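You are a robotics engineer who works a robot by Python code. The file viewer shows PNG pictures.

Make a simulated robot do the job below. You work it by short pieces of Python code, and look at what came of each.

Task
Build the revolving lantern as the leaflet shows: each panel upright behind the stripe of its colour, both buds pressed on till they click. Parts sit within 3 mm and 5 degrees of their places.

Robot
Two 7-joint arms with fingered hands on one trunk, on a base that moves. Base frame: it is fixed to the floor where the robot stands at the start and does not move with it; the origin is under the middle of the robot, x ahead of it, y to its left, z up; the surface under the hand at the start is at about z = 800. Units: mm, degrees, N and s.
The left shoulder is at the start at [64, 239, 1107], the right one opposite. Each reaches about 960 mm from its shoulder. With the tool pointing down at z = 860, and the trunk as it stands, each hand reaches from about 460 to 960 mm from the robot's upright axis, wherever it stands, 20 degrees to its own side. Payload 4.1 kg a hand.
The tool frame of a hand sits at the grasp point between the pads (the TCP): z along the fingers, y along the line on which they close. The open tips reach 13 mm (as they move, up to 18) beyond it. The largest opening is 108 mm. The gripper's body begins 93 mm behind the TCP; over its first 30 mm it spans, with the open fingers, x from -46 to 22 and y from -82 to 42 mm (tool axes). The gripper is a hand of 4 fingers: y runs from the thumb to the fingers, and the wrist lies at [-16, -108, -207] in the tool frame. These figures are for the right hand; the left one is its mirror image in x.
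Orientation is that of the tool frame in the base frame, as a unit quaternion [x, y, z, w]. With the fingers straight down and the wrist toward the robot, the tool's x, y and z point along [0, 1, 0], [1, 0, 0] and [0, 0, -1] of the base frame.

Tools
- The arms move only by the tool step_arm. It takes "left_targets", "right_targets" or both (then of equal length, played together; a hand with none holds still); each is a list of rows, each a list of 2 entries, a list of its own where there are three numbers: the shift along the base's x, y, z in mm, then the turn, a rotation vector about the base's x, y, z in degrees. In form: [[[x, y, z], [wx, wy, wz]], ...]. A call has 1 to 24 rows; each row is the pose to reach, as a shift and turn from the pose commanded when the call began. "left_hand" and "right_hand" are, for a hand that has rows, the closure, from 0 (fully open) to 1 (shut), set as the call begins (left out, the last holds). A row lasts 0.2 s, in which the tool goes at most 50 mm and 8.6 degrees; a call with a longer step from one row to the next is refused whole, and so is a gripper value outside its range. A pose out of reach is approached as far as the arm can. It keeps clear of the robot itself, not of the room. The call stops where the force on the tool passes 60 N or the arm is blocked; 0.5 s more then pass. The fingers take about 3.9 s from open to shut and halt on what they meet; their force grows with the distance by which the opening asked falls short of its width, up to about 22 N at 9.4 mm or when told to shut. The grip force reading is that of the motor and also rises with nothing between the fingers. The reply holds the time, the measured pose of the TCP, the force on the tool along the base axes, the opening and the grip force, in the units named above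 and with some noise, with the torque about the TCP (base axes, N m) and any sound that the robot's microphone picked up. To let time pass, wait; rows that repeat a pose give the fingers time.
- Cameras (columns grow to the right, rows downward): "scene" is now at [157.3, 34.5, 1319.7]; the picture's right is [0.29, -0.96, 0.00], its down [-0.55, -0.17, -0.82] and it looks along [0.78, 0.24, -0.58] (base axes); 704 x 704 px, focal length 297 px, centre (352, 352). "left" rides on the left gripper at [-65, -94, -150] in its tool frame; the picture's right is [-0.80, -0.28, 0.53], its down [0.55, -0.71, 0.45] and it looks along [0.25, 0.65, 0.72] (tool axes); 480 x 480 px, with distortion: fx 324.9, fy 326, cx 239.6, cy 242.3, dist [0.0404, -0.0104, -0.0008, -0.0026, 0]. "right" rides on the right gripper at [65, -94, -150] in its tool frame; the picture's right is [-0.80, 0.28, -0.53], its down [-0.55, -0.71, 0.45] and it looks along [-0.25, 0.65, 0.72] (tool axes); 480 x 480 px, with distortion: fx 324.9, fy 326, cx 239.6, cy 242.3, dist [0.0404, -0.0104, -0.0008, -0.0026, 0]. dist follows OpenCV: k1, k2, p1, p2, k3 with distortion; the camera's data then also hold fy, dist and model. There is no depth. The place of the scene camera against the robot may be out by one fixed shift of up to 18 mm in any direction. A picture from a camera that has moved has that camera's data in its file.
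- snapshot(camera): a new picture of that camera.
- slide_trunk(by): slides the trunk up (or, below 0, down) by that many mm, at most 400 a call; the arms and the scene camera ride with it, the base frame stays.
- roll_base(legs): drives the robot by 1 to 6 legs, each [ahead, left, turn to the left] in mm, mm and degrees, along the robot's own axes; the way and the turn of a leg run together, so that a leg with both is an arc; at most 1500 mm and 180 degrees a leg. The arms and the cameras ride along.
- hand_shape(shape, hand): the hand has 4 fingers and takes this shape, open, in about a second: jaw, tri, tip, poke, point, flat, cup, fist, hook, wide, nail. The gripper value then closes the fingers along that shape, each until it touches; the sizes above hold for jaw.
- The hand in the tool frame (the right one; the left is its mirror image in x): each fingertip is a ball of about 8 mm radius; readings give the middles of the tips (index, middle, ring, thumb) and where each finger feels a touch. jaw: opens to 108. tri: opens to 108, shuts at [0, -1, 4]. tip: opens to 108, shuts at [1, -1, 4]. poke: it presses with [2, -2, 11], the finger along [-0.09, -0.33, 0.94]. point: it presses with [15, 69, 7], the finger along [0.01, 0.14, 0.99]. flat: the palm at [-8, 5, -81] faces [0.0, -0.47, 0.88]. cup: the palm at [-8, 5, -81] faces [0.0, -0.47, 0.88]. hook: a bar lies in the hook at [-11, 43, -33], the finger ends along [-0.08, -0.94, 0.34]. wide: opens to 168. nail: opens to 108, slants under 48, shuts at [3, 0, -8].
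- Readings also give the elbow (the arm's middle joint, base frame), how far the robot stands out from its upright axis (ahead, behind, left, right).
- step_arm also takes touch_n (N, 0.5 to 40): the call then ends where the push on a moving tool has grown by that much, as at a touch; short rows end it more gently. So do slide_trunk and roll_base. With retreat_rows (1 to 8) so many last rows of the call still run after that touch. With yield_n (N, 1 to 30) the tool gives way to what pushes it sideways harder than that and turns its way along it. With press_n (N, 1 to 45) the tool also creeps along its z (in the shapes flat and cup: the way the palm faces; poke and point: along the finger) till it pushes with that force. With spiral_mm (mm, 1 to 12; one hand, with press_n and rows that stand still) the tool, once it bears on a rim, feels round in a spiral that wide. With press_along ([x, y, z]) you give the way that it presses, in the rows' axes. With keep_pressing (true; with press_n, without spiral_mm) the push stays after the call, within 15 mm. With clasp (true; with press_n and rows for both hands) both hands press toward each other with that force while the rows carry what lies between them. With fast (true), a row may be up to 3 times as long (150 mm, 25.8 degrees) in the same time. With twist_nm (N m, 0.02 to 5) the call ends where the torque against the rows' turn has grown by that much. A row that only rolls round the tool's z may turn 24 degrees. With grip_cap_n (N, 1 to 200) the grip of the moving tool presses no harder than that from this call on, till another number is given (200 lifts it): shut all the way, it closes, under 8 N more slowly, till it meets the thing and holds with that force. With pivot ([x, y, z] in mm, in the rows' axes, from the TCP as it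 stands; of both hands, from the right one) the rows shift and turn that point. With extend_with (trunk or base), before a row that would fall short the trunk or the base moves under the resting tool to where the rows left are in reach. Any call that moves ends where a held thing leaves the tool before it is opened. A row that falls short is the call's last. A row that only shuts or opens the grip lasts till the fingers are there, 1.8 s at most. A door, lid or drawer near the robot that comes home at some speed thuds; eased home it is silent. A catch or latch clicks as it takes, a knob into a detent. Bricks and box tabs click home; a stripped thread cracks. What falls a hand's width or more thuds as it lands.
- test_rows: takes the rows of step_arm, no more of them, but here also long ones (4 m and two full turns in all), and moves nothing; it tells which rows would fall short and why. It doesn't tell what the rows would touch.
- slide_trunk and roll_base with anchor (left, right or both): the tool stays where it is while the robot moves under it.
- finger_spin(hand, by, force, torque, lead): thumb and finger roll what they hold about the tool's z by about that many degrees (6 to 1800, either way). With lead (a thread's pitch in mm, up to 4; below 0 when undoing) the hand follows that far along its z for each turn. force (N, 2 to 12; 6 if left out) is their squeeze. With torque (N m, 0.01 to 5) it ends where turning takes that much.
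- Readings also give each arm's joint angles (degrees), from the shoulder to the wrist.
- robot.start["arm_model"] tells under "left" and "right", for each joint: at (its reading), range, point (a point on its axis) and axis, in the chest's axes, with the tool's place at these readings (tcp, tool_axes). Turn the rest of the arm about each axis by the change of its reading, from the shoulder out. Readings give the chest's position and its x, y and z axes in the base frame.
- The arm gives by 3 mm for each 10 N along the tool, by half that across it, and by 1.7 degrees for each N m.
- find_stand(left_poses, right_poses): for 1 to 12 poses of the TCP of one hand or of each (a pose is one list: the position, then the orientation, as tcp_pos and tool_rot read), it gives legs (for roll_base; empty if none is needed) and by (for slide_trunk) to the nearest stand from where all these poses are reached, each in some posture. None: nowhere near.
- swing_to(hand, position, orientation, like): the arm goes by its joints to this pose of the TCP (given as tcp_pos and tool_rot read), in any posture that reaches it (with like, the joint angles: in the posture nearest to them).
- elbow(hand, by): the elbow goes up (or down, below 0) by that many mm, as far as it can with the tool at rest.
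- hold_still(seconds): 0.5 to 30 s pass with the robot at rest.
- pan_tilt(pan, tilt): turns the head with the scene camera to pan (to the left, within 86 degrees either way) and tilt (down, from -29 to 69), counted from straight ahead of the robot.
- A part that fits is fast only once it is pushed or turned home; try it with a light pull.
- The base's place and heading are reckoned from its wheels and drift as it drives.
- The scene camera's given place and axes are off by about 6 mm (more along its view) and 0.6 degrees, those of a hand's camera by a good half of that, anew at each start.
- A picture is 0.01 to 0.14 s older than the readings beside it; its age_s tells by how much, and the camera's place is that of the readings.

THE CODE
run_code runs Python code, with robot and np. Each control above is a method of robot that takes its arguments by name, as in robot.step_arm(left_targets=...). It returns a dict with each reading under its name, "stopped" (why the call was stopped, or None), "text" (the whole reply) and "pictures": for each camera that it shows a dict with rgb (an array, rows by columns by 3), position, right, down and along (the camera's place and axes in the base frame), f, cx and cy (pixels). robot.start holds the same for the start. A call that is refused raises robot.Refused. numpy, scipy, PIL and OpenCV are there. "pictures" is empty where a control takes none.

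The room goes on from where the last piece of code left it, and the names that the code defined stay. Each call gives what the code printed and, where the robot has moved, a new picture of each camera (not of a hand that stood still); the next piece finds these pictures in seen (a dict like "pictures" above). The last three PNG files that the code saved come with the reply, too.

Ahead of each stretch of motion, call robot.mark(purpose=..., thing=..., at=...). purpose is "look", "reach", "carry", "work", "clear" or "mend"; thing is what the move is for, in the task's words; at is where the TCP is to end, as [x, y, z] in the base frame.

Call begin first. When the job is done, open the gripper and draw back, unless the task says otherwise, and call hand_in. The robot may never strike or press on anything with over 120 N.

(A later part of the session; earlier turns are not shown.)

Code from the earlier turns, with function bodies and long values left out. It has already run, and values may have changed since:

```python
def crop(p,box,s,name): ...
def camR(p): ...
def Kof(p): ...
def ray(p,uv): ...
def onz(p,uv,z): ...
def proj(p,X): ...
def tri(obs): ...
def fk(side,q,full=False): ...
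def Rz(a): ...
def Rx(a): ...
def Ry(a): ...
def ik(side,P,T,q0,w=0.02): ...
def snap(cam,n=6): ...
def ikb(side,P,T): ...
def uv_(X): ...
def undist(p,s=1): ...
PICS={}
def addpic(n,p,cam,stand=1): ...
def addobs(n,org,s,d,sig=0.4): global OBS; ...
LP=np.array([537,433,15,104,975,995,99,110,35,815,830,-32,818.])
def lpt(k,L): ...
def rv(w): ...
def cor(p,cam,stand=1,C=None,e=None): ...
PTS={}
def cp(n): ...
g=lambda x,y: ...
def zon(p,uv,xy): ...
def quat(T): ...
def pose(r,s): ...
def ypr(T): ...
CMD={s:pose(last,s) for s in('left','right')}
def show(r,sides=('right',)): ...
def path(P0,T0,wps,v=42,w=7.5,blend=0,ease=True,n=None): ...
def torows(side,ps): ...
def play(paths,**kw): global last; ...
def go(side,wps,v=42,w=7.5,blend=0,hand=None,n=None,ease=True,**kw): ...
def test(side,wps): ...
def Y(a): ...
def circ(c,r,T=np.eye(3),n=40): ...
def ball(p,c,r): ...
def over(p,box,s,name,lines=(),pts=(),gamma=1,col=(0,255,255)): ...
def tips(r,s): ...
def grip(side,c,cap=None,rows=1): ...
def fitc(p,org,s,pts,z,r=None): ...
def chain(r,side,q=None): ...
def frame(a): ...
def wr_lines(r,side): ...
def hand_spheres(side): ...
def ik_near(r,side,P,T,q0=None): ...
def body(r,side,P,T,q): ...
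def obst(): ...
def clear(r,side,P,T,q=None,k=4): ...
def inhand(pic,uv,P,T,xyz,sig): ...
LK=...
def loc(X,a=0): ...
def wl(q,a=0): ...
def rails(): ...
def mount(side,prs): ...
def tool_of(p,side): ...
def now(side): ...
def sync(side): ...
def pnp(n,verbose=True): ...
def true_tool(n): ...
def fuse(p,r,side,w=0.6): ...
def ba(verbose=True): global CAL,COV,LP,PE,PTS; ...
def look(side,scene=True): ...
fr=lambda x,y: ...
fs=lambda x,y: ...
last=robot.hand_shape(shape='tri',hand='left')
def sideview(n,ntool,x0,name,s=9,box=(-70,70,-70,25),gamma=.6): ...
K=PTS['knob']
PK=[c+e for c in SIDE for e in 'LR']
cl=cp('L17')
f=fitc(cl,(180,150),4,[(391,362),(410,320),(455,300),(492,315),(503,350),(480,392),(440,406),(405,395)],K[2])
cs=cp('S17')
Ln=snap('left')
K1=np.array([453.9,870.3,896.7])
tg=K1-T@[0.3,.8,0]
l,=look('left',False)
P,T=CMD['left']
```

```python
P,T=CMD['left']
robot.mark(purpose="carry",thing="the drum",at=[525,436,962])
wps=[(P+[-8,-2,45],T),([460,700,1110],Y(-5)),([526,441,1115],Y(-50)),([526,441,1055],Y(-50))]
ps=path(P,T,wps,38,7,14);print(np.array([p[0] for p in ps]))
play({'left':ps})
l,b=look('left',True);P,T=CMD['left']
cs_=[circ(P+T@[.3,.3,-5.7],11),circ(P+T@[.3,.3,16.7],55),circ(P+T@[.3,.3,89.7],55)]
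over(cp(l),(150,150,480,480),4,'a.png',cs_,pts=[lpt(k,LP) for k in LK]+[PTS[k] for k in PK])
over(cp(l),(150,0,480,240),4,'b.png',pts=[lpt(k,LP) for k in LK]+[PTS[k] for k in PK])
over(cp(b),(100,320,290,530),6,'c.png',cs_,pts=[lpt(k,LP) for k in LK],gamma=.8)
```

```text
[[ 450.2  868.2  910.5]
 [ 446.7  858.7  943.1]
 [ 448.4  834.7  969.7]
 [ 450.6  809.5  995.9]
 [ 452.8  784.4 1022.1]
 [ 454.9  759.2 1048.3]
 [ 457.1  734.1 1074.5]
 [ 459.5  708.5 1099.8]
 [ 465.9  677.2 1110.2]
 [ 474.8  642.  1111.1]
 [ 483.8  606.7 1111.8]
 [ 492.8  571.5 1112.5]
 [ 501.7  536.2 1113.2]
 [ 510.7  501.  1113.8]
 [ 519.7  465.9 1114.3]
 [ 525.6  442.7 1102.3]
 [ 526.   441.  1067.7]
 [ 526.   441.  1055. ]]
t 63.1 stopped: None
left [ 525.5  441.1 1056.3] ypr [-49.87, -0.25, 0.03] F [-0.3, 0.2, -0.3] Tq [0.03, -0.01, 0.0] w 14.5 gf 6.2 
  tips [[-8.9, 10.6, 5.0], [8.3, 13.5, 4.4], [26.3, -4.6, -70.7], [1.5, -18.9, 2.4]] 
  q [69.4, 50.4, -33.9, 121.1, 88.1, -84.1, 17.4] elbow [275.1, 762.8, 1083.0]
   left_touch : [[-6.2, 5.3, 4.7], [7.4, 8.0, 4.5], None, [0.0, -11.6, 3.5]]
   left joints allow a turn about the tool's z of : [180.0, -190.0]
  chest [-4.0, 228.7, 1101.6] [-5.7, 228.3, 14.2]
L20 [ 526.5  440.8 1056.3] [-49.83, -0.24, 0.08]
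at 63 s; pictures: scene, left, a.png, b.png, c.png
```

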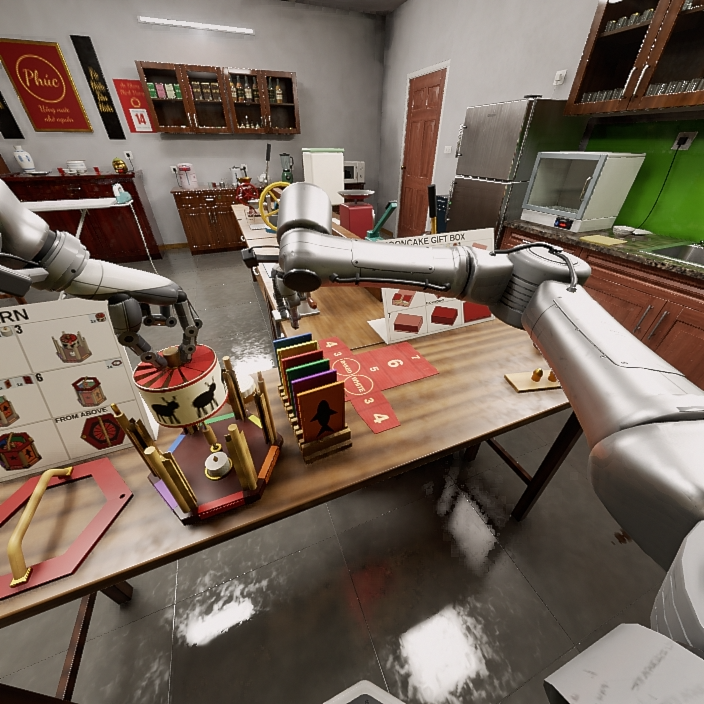

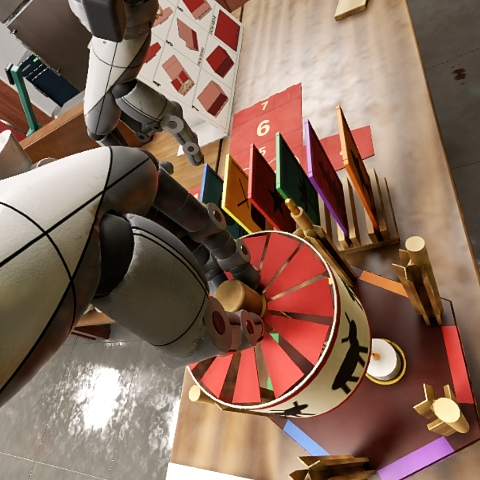

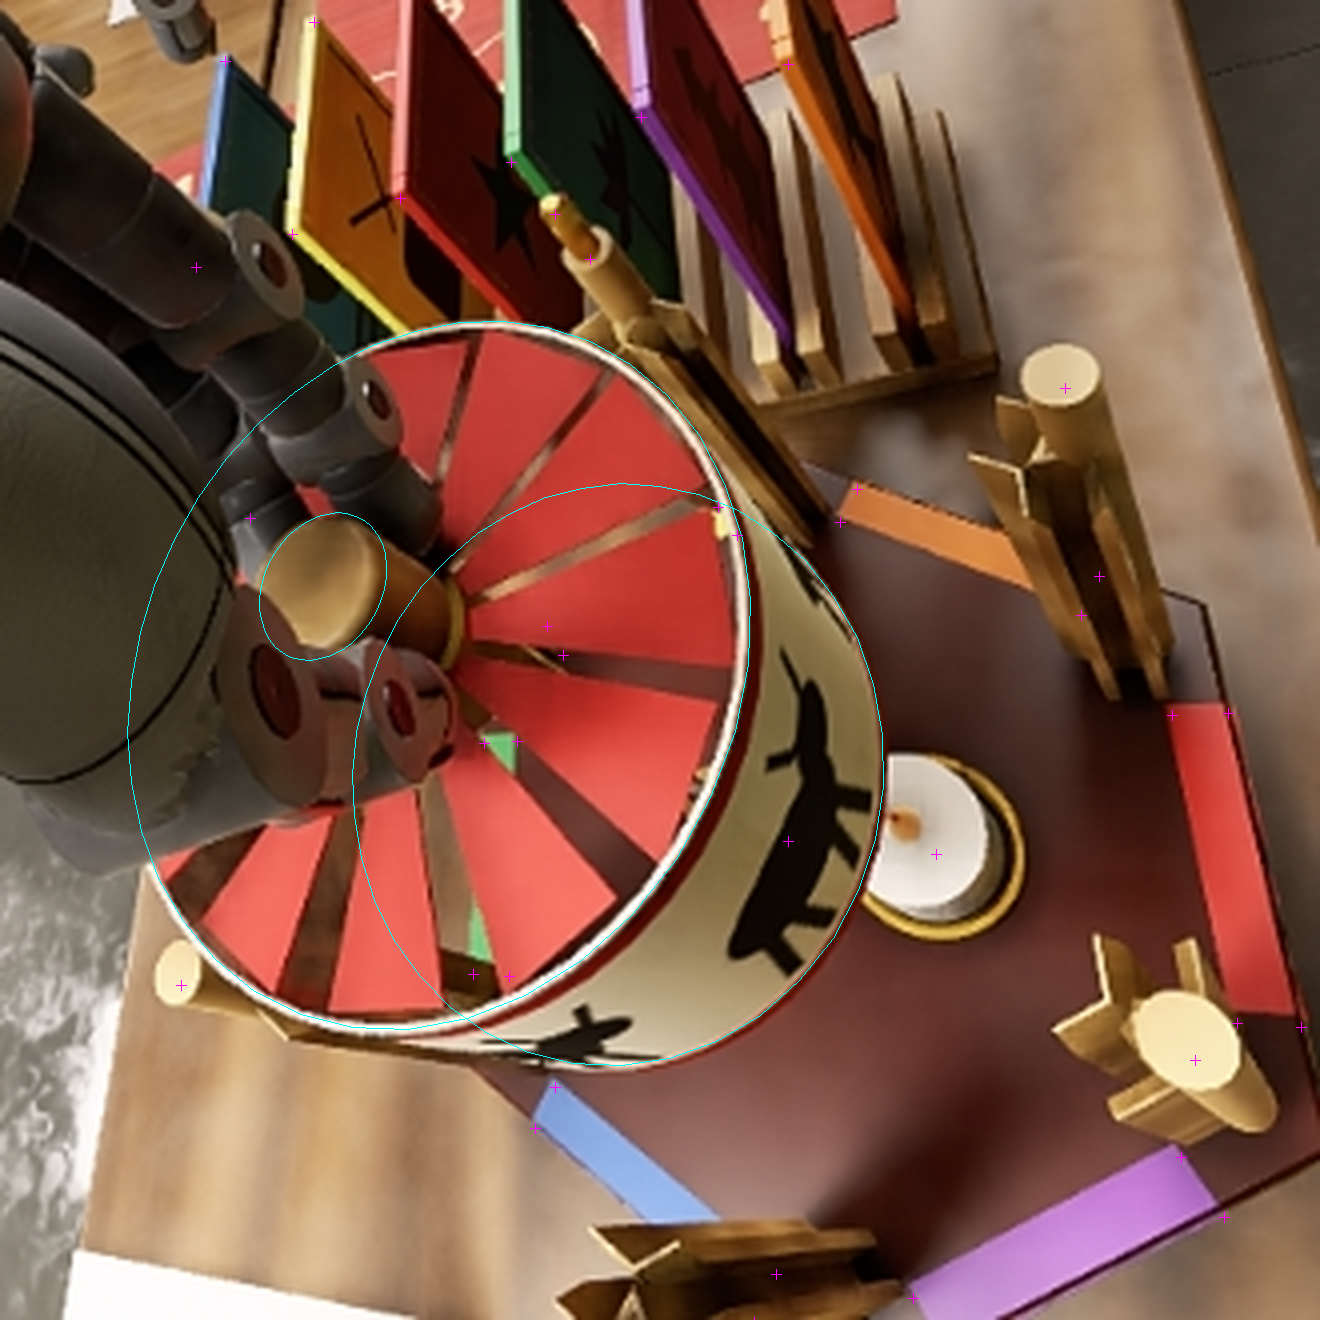

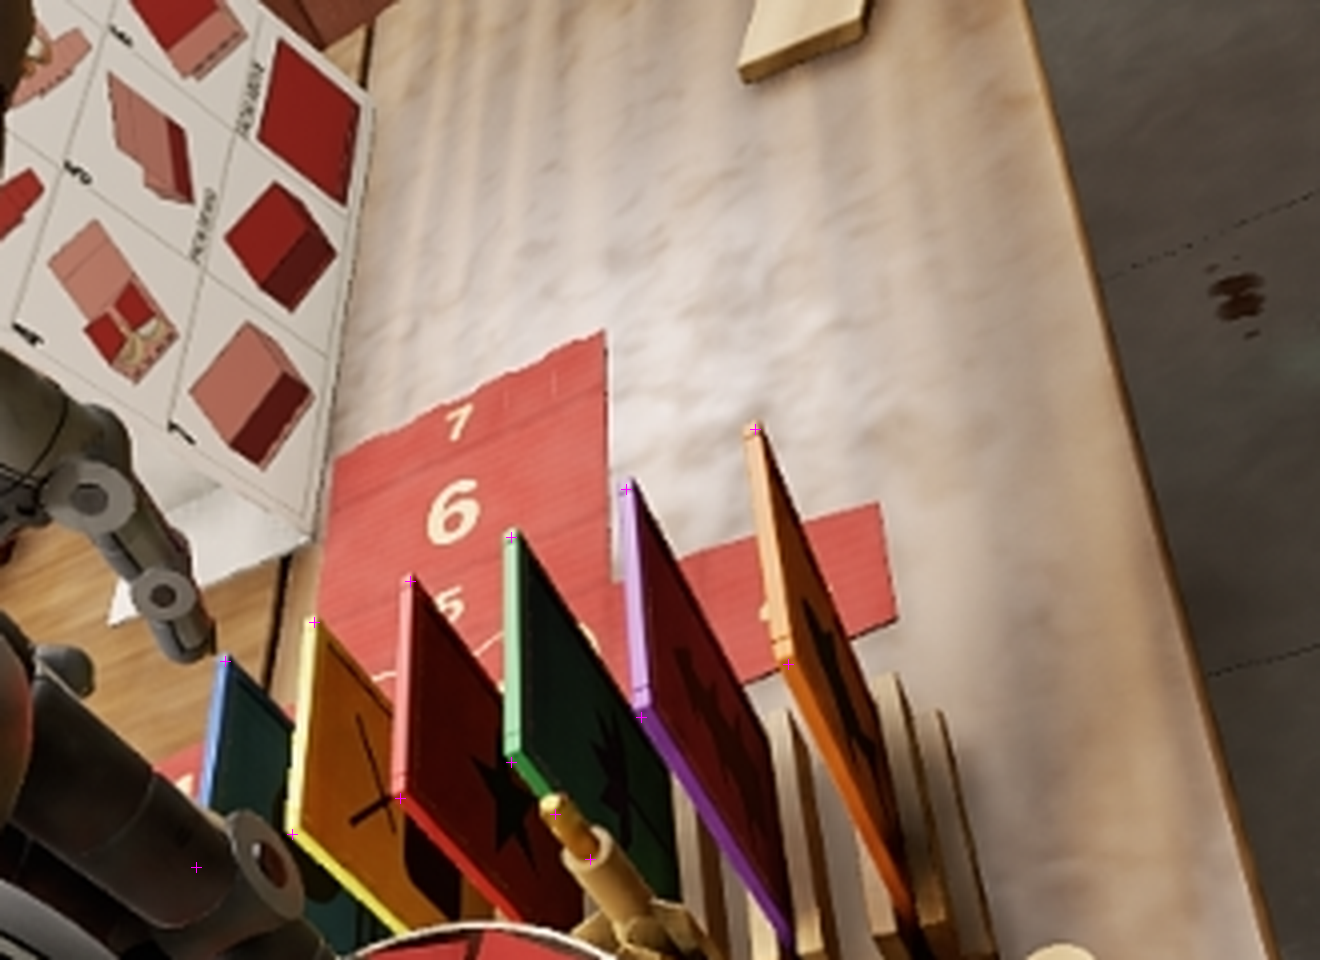

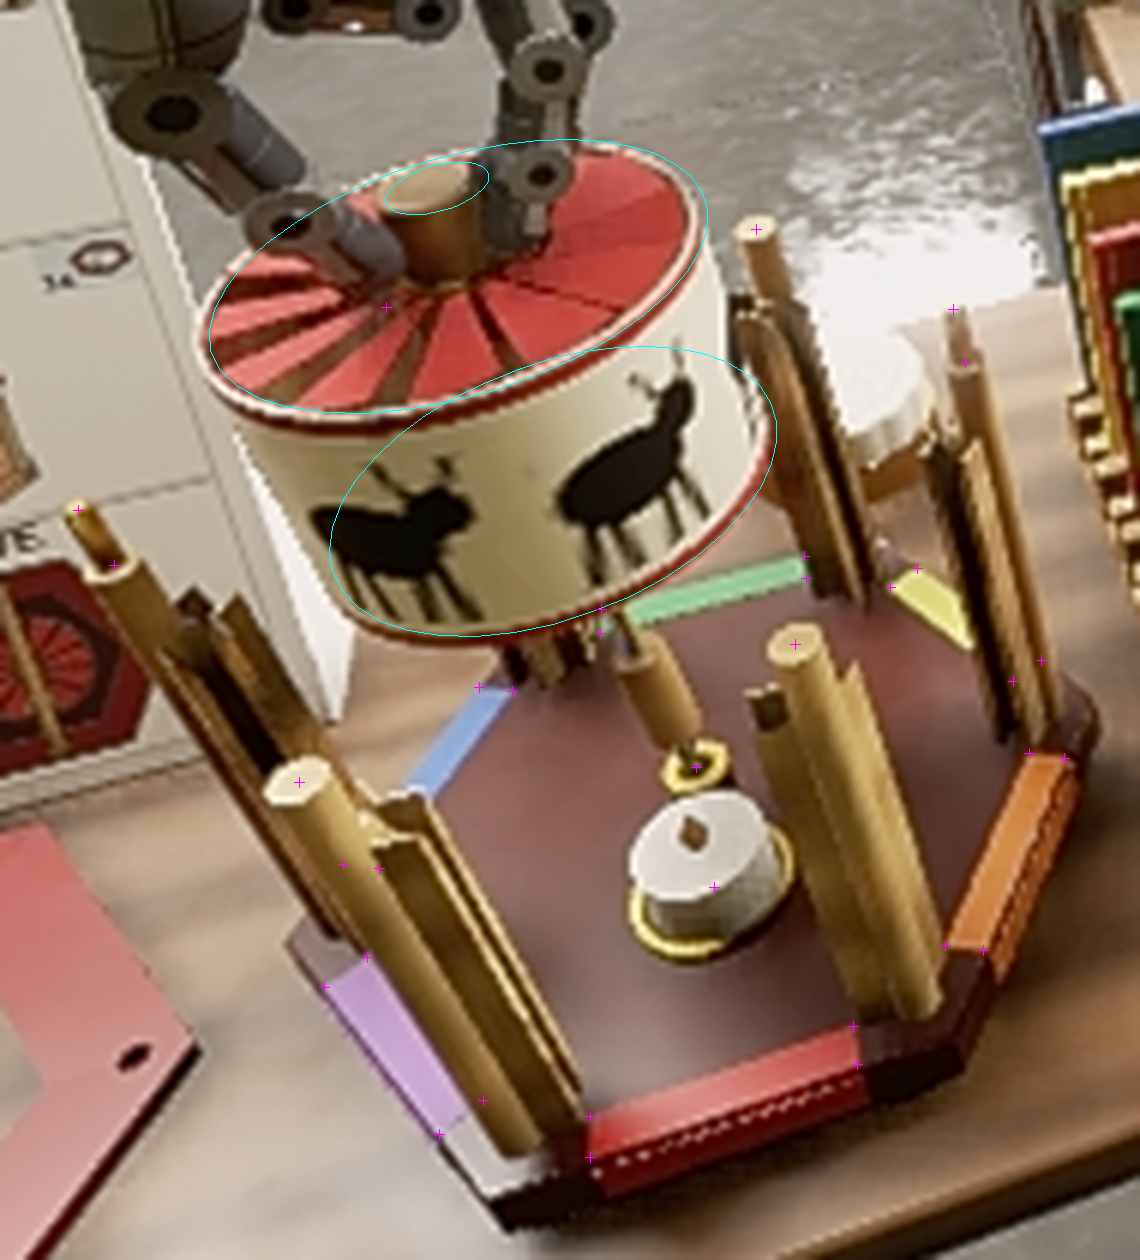

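```python
addobs('L20',(150,150),4,{'P210':(1061,375),'P150':(1188,1040),'P30':(179,973),'pegR':(553,204),'P270':(588,250),'orange_i+':(839,514),'orange_o+':(855,481),'red_i+':(1167,704),'red_o+':(1222,702),'red_o-':(1294,1016),'purple_i+':(1175,1143),'purple_o+':(1218,1204),'purple_i-':(906,1284),'blue_i-':(553,1078),'blue_o-':(532,1119),'g210oi':(970,455),'g150pi':(1054,1029),'g150po':(1108,1102)})
addobs('L20',(150,0),4,{'orangeR':(752,423),'orangeL':(783,657),'purpleR':(627,478),'purpleL':(642,707),'greenR':(511,530),'greenL':(512,753),'redR':(408,575),'redL':(399,794),'yellowR':(312,616),'yellowL':(293,829),'blueR':(223,654)})
addobs('L20',(150,0),4,{'bdA':(738,67)},.7)
addobs('S20',(100,320),6,{'P330':(756,229),'P210':(795,644),'P150':(299,781),'purple_i-':(369,956),'purple_o-':(323,986),'yellow_i+':(889,588),'yellow_o+':(916,568),'blue_i-':(513,692),'red_i+':(854,1026),'holeR':(133,1057)})
rimL=[(400,341),(490,326),(590,348),(680,415),(728,505),(744,610),(728,730),(680,840),(600,935),(500,1000),(390,1025),(290,1005),(200,935)]
rimS=[(203,340),(225,280),(262,248),(590,147),(660,163),(698,220),(670,285),(600,338),(500,388),(400,412),(300,412),(230,385)]
for it in range(2):
    ba(False);P,T=true_tool('L20');z=P[2]-16.8
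    fl=fitc(cp('L20'),(150,150),4,rimL,z);f2=fitc(cp('S20'),(100,320),6,rimS,z);print(P,fl,f2)
    addobs('L20',(150,150),4,{'drum20':fl[2]},.5);addobs('S20',(100,320),6,{'drum20':f2[2]},.4)
ba(['L20','S20','L0','L2','L16','L17','L18'])
P,T=true_tool('L20');print(P,ypr(T),PTS['drum20'],T.T@(PTS['drum20']-P),PTS['knob1'],lpt('sock',LP))
print('tip',onz(cp('S17'),fs(427,533),945))
```

```text
{'cx': (524.63, 0.45), 'cy': (435.34, 0.47), 'yaw': (14.13, 0.07), 'Rp': (103.39, 0.16), 'zpost': (976.12, 1.41), 'zpeg': (995.27, 1.42), 'ai': (90.5, 0.14), 'ao': (102.3, 0.17), 'h': (34.13, 0.07), 'zs': (825.13, 1.48), 'zsock': (846.14, 1.52), 'rx': (-32.76, 0.51), 'zring': (829.56, 1.87)}
[ 526.   441.6 1056. ] (array([ 525.7,  442.7, 1039.2]), np.float64(54.32), array([400.4, 632.2]), np.float64(0.17)) (array([ 526.4,  442.5, 1039.2]), np.float64(54.36), array([461.5, 266. ]), np.float64(0.5))
{'cx': (524.63, 0.45), 'cy': (435.34, 0.47), 'yaw': (14.13, 0.07), 'Rp': (103.39, 0.16), 'zpost': (976.11, 1.41), 'zpeg': (995.26, 1.42), 'ai': (90.51, 0.14), 'ao': (102.3, 0.17), 'h': (34.13, 0.07), 'zs': (825.11, 1.48), 'zsock': (846.12, 1.52), 'rx': (-32.76, 0.51), 'zring': (829.55, 1.87)}
[ 526.   441.6 1056. ] (array([ 525.8,  442.7, 1039.2]), np.float64(54.33), array([400.4, 632.2]), np.float64(0.17)) (array([ 526.3,  442.5, 1039.2]), np.float64(54.34), array([461.5, 266. ]), np.float64(0.5))
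L0 26 rms 0.43 [0.1, -0.08, -0.15, 0.04, -0.0, 0.02] [('red_i-', [-0.5, -1.0]), ('g150po', [0.4, -1.7])]
L2 3 rms 0.16 [0.3, -0.2, 0.18, -0.01, -0.02, -0.02] []
L16 7 rms 0.21 [-0.02, -0.16, 0.16, -0.01, -0.01, -0.01] []
L17 5 rms 0.13 [-0.33, 0.33, -0.24, 0.02, 0.01, 0.01] []
L18 4 rms 0.12 [0.05, 0.05, 0.19, 0.0, 0.01, -0.0] []
L20 31 rms 0.27 [-0.43, 0.73, -0.24, 0.0, 0.05, 0.0] [('g150po', [0.6, 1.1])]
S20 11 rms 0.15 [-0.08, 0.01, -0.05, -0.01, -0.01, -0.0] []
scene [-3.36, 1.11, 3.96, 0.21, -0.04, 0.13] [1.08, 3.21, 2.46, 0.06, 0.07, 0.06]
left [1.2, 4.91, -5.86, -0.01, 0.12, 0.12] [0.92, 0.85, 1.17, 0.07, 0.07, 0.07]
right [1.06, -0.14, -3.11, -0.06, -0.0, -0.04] [0.76, 0.71, 1.12, 0.06, 0.06, 0.06]
{'cx': (524.63, 0.45), 'cy': (435.34, 0.47), 'yaw': (14.13, 0.07), 'Rp': (103.39, 0.16), 'zpost': (976.11, 1.41), 'zpeg': (995.26, 1.42), 'ai': (90.51, 0.14), 'ao': (102.3, 0.17), 'h': (34.13, 0.07), 'zs': (825.11, 1.48), 'zsock': (846.12, 1.52), 'rx': (-32.76, 0.51), 'zring': (829.55, 1.87)}
[ 526.   441.6 1056. ] [-49.8  -0.2   0. ] [ 526.   442.6 1039.1] [ 0.6 -0.8 16.9] [453.6 870.6 895.4] [524.6 435.3 846.1]
tip [526.3 441.6 945. ]
at 63 s; pictures: none, as the robot has not moved
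```

```python
CMD['left']=true_tool('L20');P,T=CMD['left'];T=Y(-50);xy=P[:2]+[-.4,-2.4]
go('left',[(np.r_[xy,992],T)],v=22)
ps=[(np.r_[xy,z],T) for z in np.arange(988,949,-2.6)]
play({'left':ps},touch_n=1.5)
l,b=look('left',True);P,T=CMD['left']
cs_=[circ(P+T@[.6,-.8,-5.7],11),circ(P+T@[.6,-.8,16.9],54.3),circ(P+T@[.6,-.8,89.7],55)]
over(cp(l),(150,150,480,480),4,'a.png',cs_,pts=[lpt(k,LP) for k in LK])
over(cp(b),(130,350,290,530),7,'c.png',cs_,pts=[lpt(k,LP) for k in LK],gamma=.8)
```

```text
t 64.6 stopped: None
left [525.  439.2 990.1] ypr [-50.23, -0.07, -0.15] F [0.0, -0.1, -1.2] Tq [0.01, -0.03, -0.03] w 14.5 gf 5.3 
  tips [[-8.9, 10.6, 5.0], [8.3, 13.5, 4.4], [26.3, -4.6, -70.7], [1.5, -18.9, 2.4]] 
  q [62.7, 49.5, -37.3, 123.8, 81.5, -80.1, 15.9] elbow [265.5, 768.7, 1046.5]
   left_touch : [[-5.3, 6.2, 5.2], [7.2, 7.6, 4.2], None, [0.4, -11.6, 3.1]]
   left joints allow a turn about the tool's z of : [150.0, -150.0]
  chest [-4.0, 228.6, 1101.7] [-5.7, 228.3, 14.2]
t 67.8 stopped: stopped in row 13 (left hand): the force on the tool changed by as much as was asked; the commanded pose now lies on the row's line, as far along as the tool got
left [525.5 438.7 961. ] ypr [-50.23, -0.07, -0.15] F [-0.3, 0.0, 0.2] Tq [-0.05, 0.04, -0.02] w 14.5 gf 5.8 
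  tips [[-8.9, 10.6, 5.0], [8.3, 13.5, 4.4], [26.3, -4.6, -70.7], [1.5, -18.9, 2.4]] 
  q [59.6, 49.1, -39.1, 124.5, 78.0, -78.3, 15.3] elbow [257.0, 765.6, 1022.9]
   left_touch : [[-6.2, 5.4, 5.2], [6.4, 8.0, 3.4], None, [-0.4, -11.9, 2.6]]
   left joints allow a turn about the tool's z of : [140.0, -140.0]
   stopped in row 13 (left hand) : the force on the tool changed by as much as was asked; the commanded pose now lies on the row's line, as far along as the tool got
  chest [-4.1, 228.6, 1101.6] [-5.7, 228.3, 14.2]
L21 [526.  438.1 961.2] [-50.27, -0.1, -0.13]
at 68 s; pictures: scene, left, a.png, c.png
```

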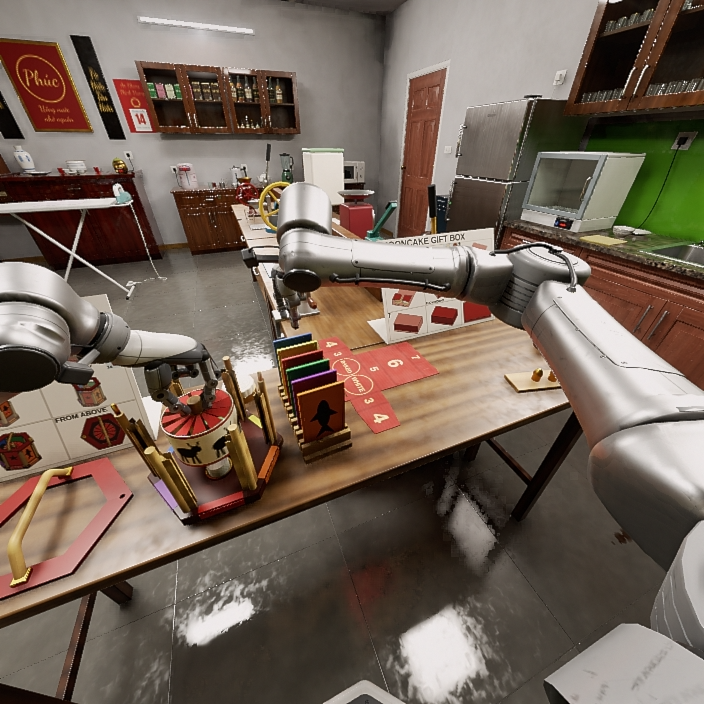

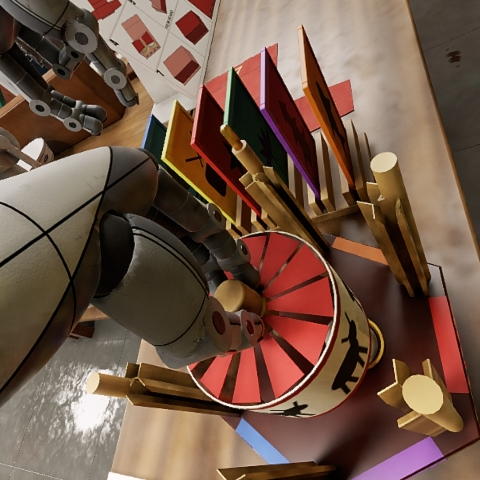

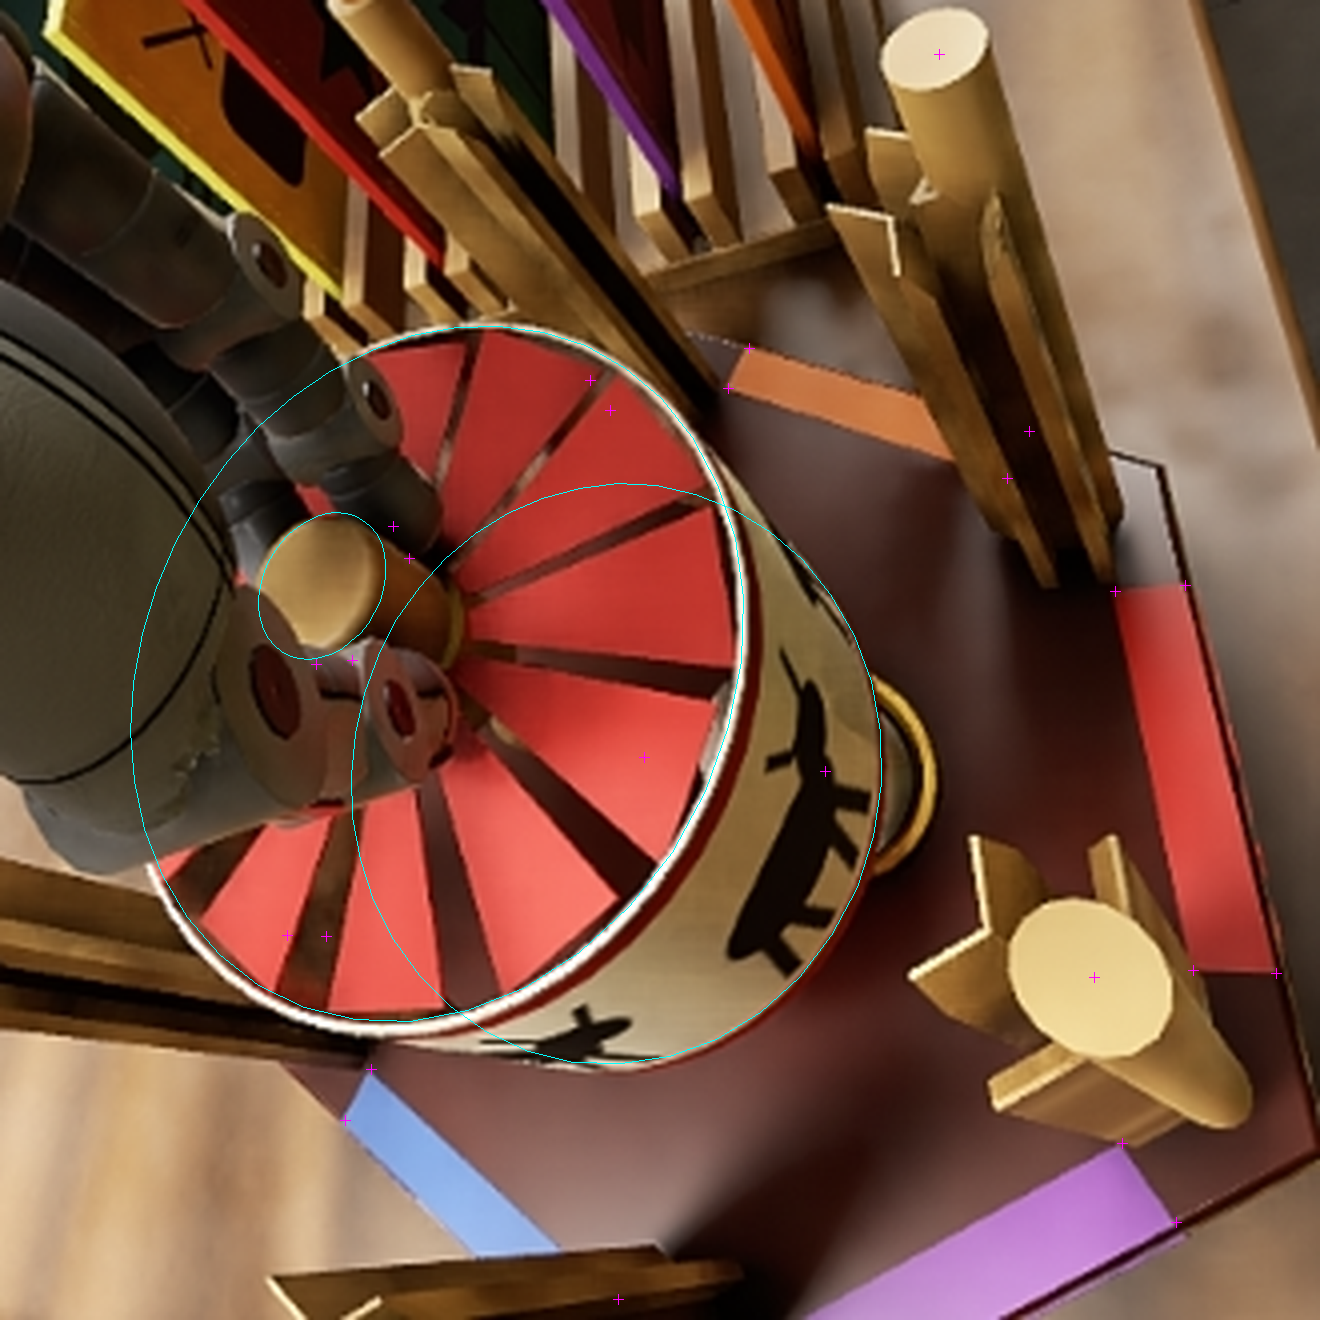

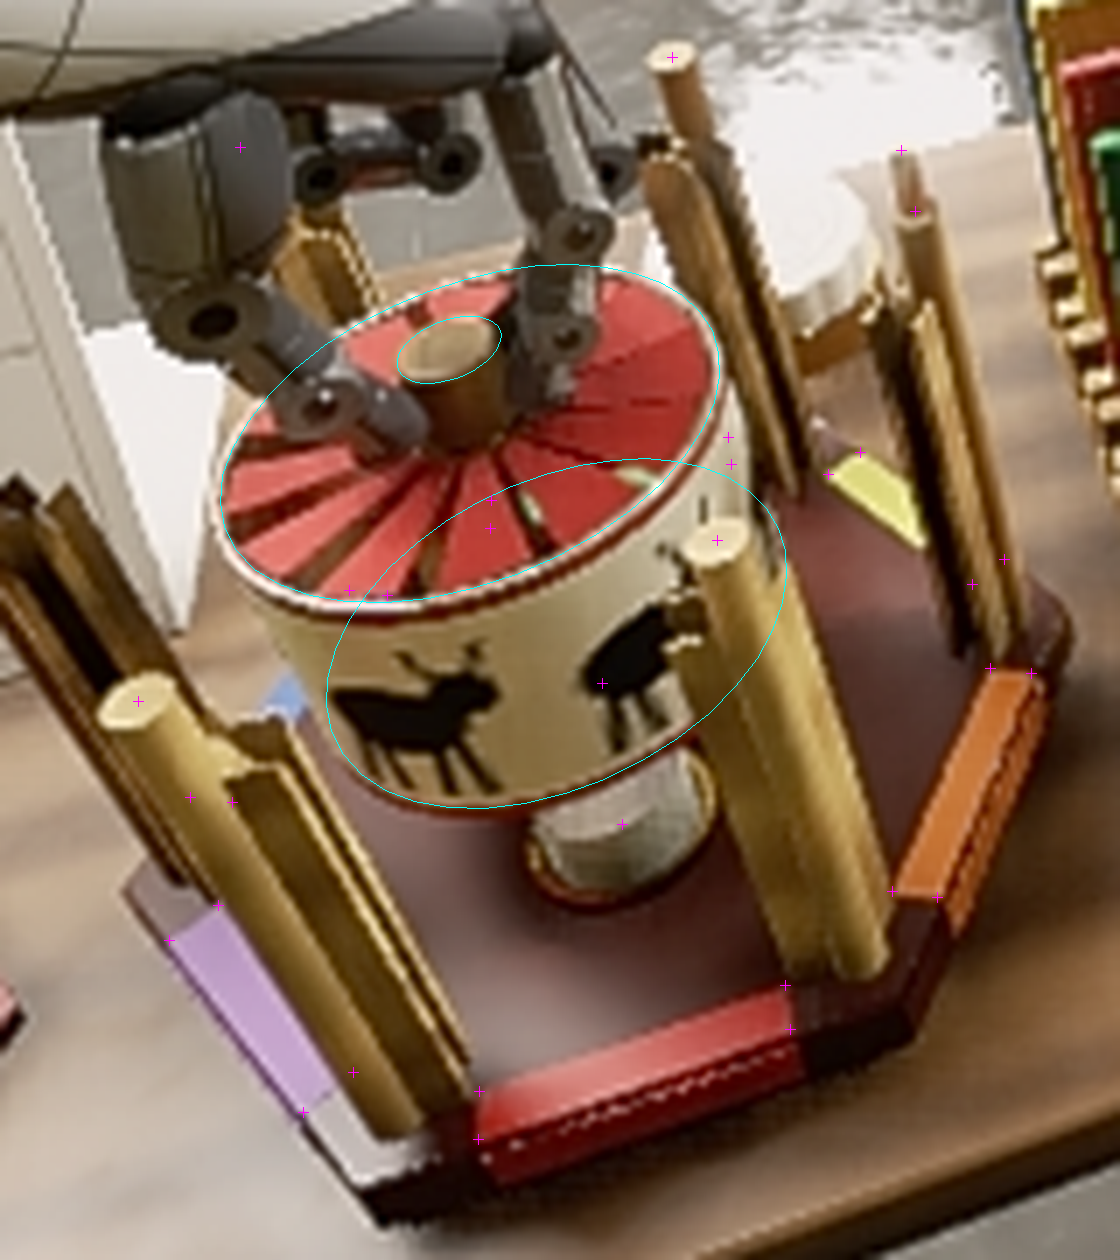

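```python
addobs('L21',(150,150),4,{'P210':(936,49),'P150':(1091,977),'orange_i+':(728,388),'orange_o+':(748,348),'red_i+':(1112,591),'red_o+':(1182,584),'red_o-':(1275,974),'purple_i+':(1121,1144),'purple_o+':(1176,1221),'blue_i-':(370,1071),'blue_o-':(344,1121),'g210oi':(829,205),'g150pi':(909,976)})
pnp('L21');CMD['left']=true_tool('L21');P,T=CMD['left'];D=P+T@[.6,-.8,16.9];C0=lpt('sock',LP);d=(C0-D)[:2];print(P,D,d)
ps=[(P+np.r_[d*k,z],T) for k,z in[(.35,0),(.7,0),(1,0),(1,-.6),(1,-1.2),(1,-1.8),(1,-2.4),(1,-3)]]
play({'left':ps},touch_n=1.5)
l,b=look('left',True);P,T=CMD['left']
cs_=[circ(np.r_[C0[:2],P[2]-16.9],54.3)]
over(cp(l),(150,150,480,480),4,'a.png',cs_,pts=[lpt(k,LP) for k in LK])
over(cp(b),(130,350,290,530),7,'c.png',cs_,pts=[lpt(k,LP) for k in LK],gamma=.8)
```

```text
L21 pnp [-0.29, -0.13, -0.91, 0.01, -0.03, -0.03] rms 0.28
[525.8 437.9 960.3] [525.7 438.9 943.4] [-1.1 -3.5]
t 69.3 stopped: stopped in row 5 (left hand): the force on the tool changed by as much as was asked; the commanded pose now lies on the row's line, as far along as the tool got
left [524.6 434.7 960.4] ypr [-50.23, -0.07, -0.15] F [-1.0, 0.2, -0.1] Tq [-0.03, -0.01, 0.01] w 14.5 gf 6.0 
  tips [[-8.9, 10.6, 5.0], [8.3, 13.5, 4.4], [26.3, -4.6, -70.7], [1.5, -18.9, 2.4]] 
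  q [59.8, 48.7, -39.3, 124.8, 77.7, -78.4, 15.8] elbow [258.3, 764.8, 1024.2]
   left_touch : [[-6.0, 6.0, 4.8], [7.2, 7.9, 4.0], None, [0.4, -11.9, 3.6]]
   left joints allow a turn about the tool's z of : [140.0, -140.0]
   stopped in row 5 (left hand) : the force on the tool changed by as much as was asked; the commanded pose now lies on the row's line, as far along as the tool got
  chest [-4.0, 228.6, 1101.6] [-5.7, 228.3, 14.2]
L22 [525.2 434.1 960.5] [-50.26, -0.13, -0.08]
at 69 s; pictures: scene, left, a.png, c.png
```

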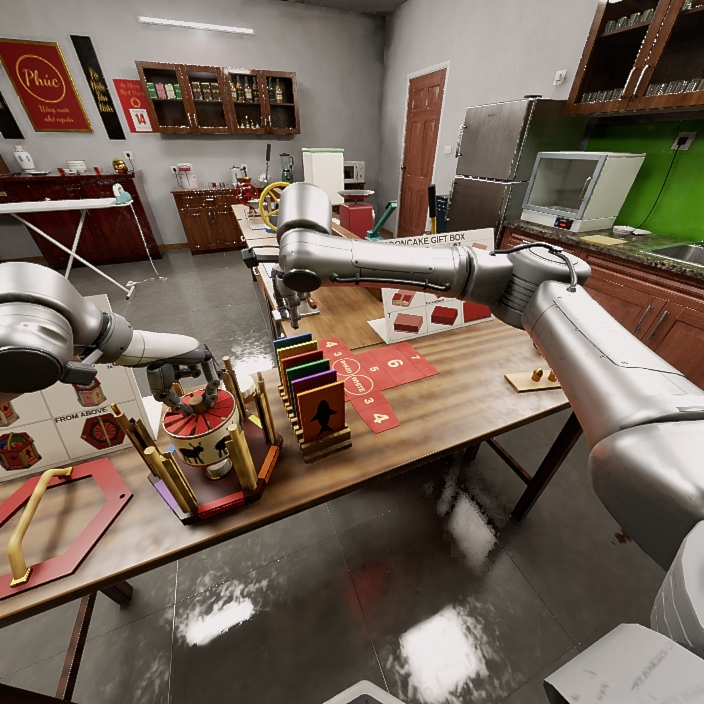

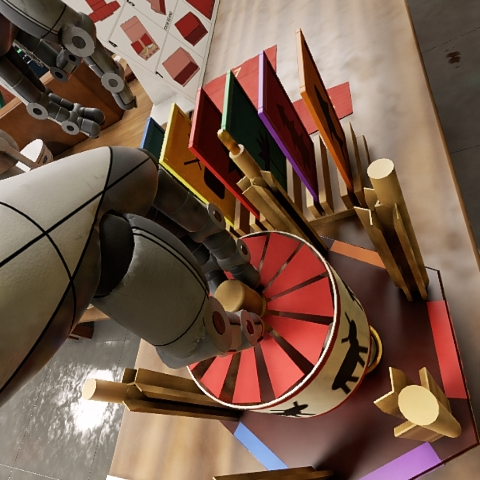

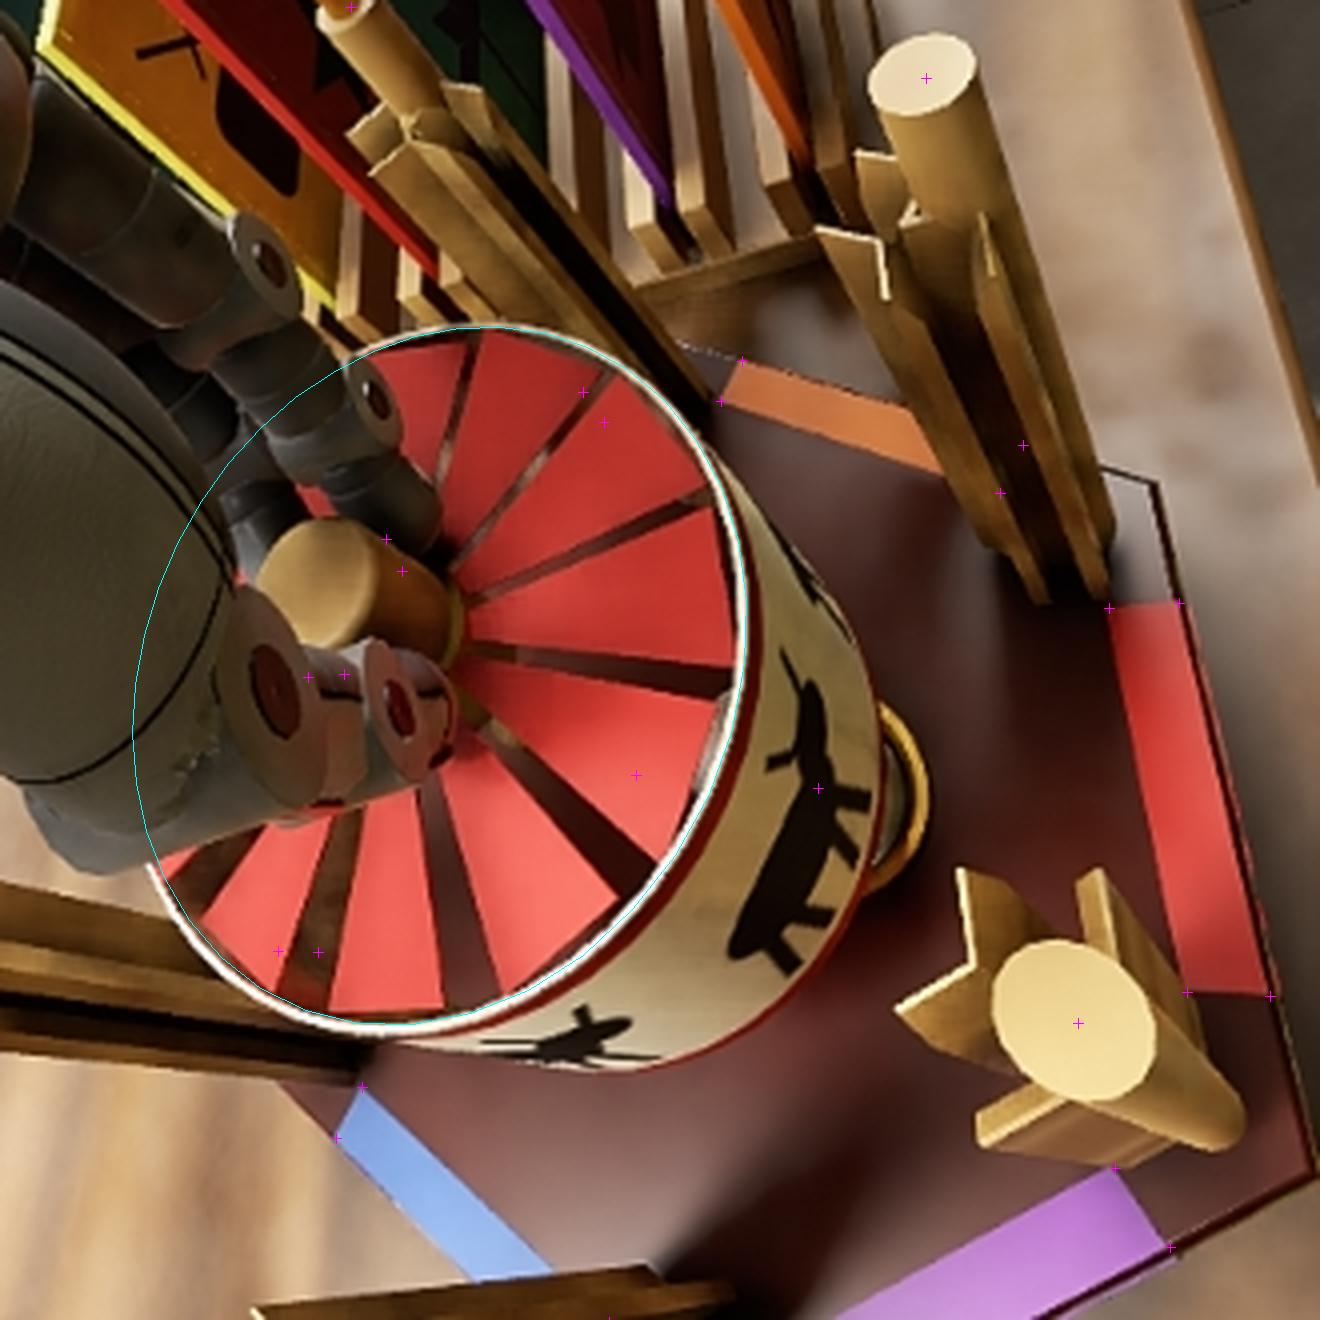

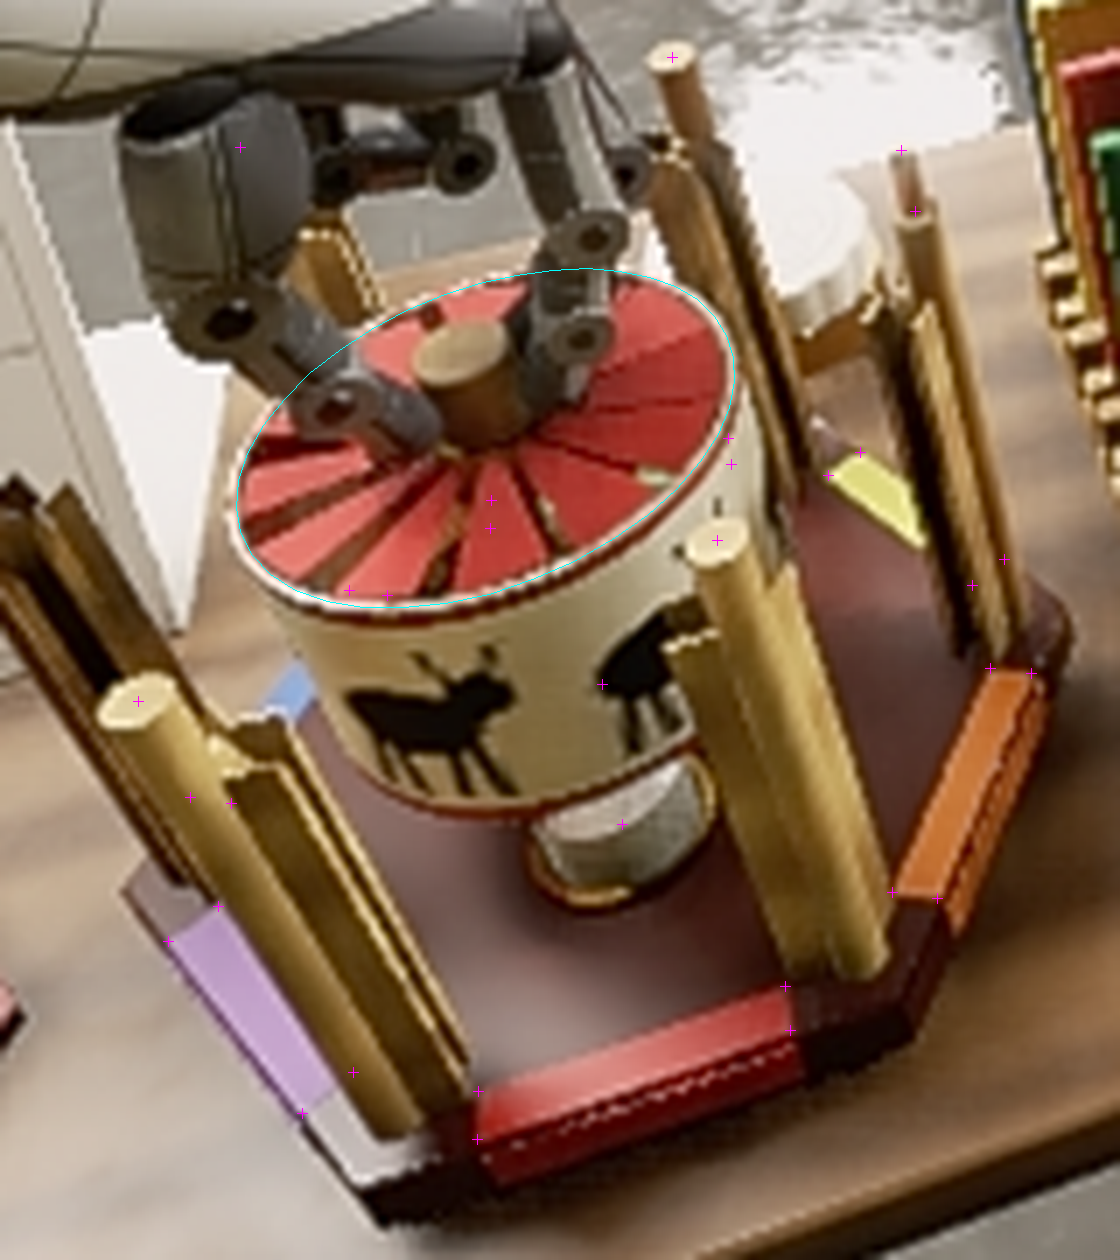

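```python
robot.mark(purpose="clear",thing="the drum",at=[525,434,1030])
grip('left',1.0,cap=1.5)
grip('left',0.66)
l,b=look('left',True);P,T=CMD['left']
cs_=[circ(np.r_[C0[:2],943.2],54.3),circ(np.r_[C0[:2],870],55),circ(np.r_[C0[:2],965.5],11)]
over(cp(l),(150,150,480,480),4,'a.png',cs_,pts=[lpt(k,LP) for k in LK])
over(cp(b),(130,350,290,530),7,'c.png',cs_,pts=[lpt(k,LP) for k in LK],gamma=.8)
```

```text
t 70.0 stopped: None
left [524.6 434.6 960.6] ypr [-50.23, -0.07, -0.15] F [0.0, 0.6, 0.4] Tq [-0.02, -0.02, 0.01] w 13.7 gf 2.5 
  tips [[-8.9, 10.6, 5.0], [8.3, 13.5, 4.4], [26.5, -6.0, -66.7], [1.7, -19.9, 2.7]] 
  q [59.8, 48.7, -39.3, 124.8, 77.7, -78.3, 15.8] elbow [258.3, 764.8, 1024.2]
   left_mean force : [-0.28, -0.07, 0.18]
   left_touch : [[-6.4, 6.3, 6.1], [7.0, 7.3, 5.3], None, [0.6, -13.0, 2.2]]
   right_mean force : [-0.04, 0.08, -0.13]
   left joints allow a turn about the tool's z of : [140.0, -140.0]
  chest [-4.1, 228.6, 1101.7] [-5.7, 228.3, 14.2]
t 71.6 stopped: None
left [524.6 434.7 960.3] ypr [-50.23, -0.07, -0.15] F [0.3, -0.1, 0.2] Tq [-0.01, 0.01, -0.02] w 34.7 gf 0.2 
  tips [[-9.3, 25.2, 5.1], [8.5, 26.0, 5.2], [27.2, -7.8, -59.8], [1.8, -27.2, 3.1]] 
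  q [59.7, 48.7, -39.3, 124.8, 77.7, -78.3, 15.8] elbow [258.3, 764.8, 1024.2]
   left_mean force : [0.19, -0.02, 0.26]
   right_mean force : [-0.22, -0.06, -0.02]
   left joints allow a turn about the tool's z of : [140.0, -140.0]
  chest [-4.0, 228.6, 1101.6] [-5.7, 228.3, 14.2]
L23 [525.2 434.2 960.4] [-50.27, -0.13, -0.08]
at 72 s; pictures: scene, left, a.png, c.png
```

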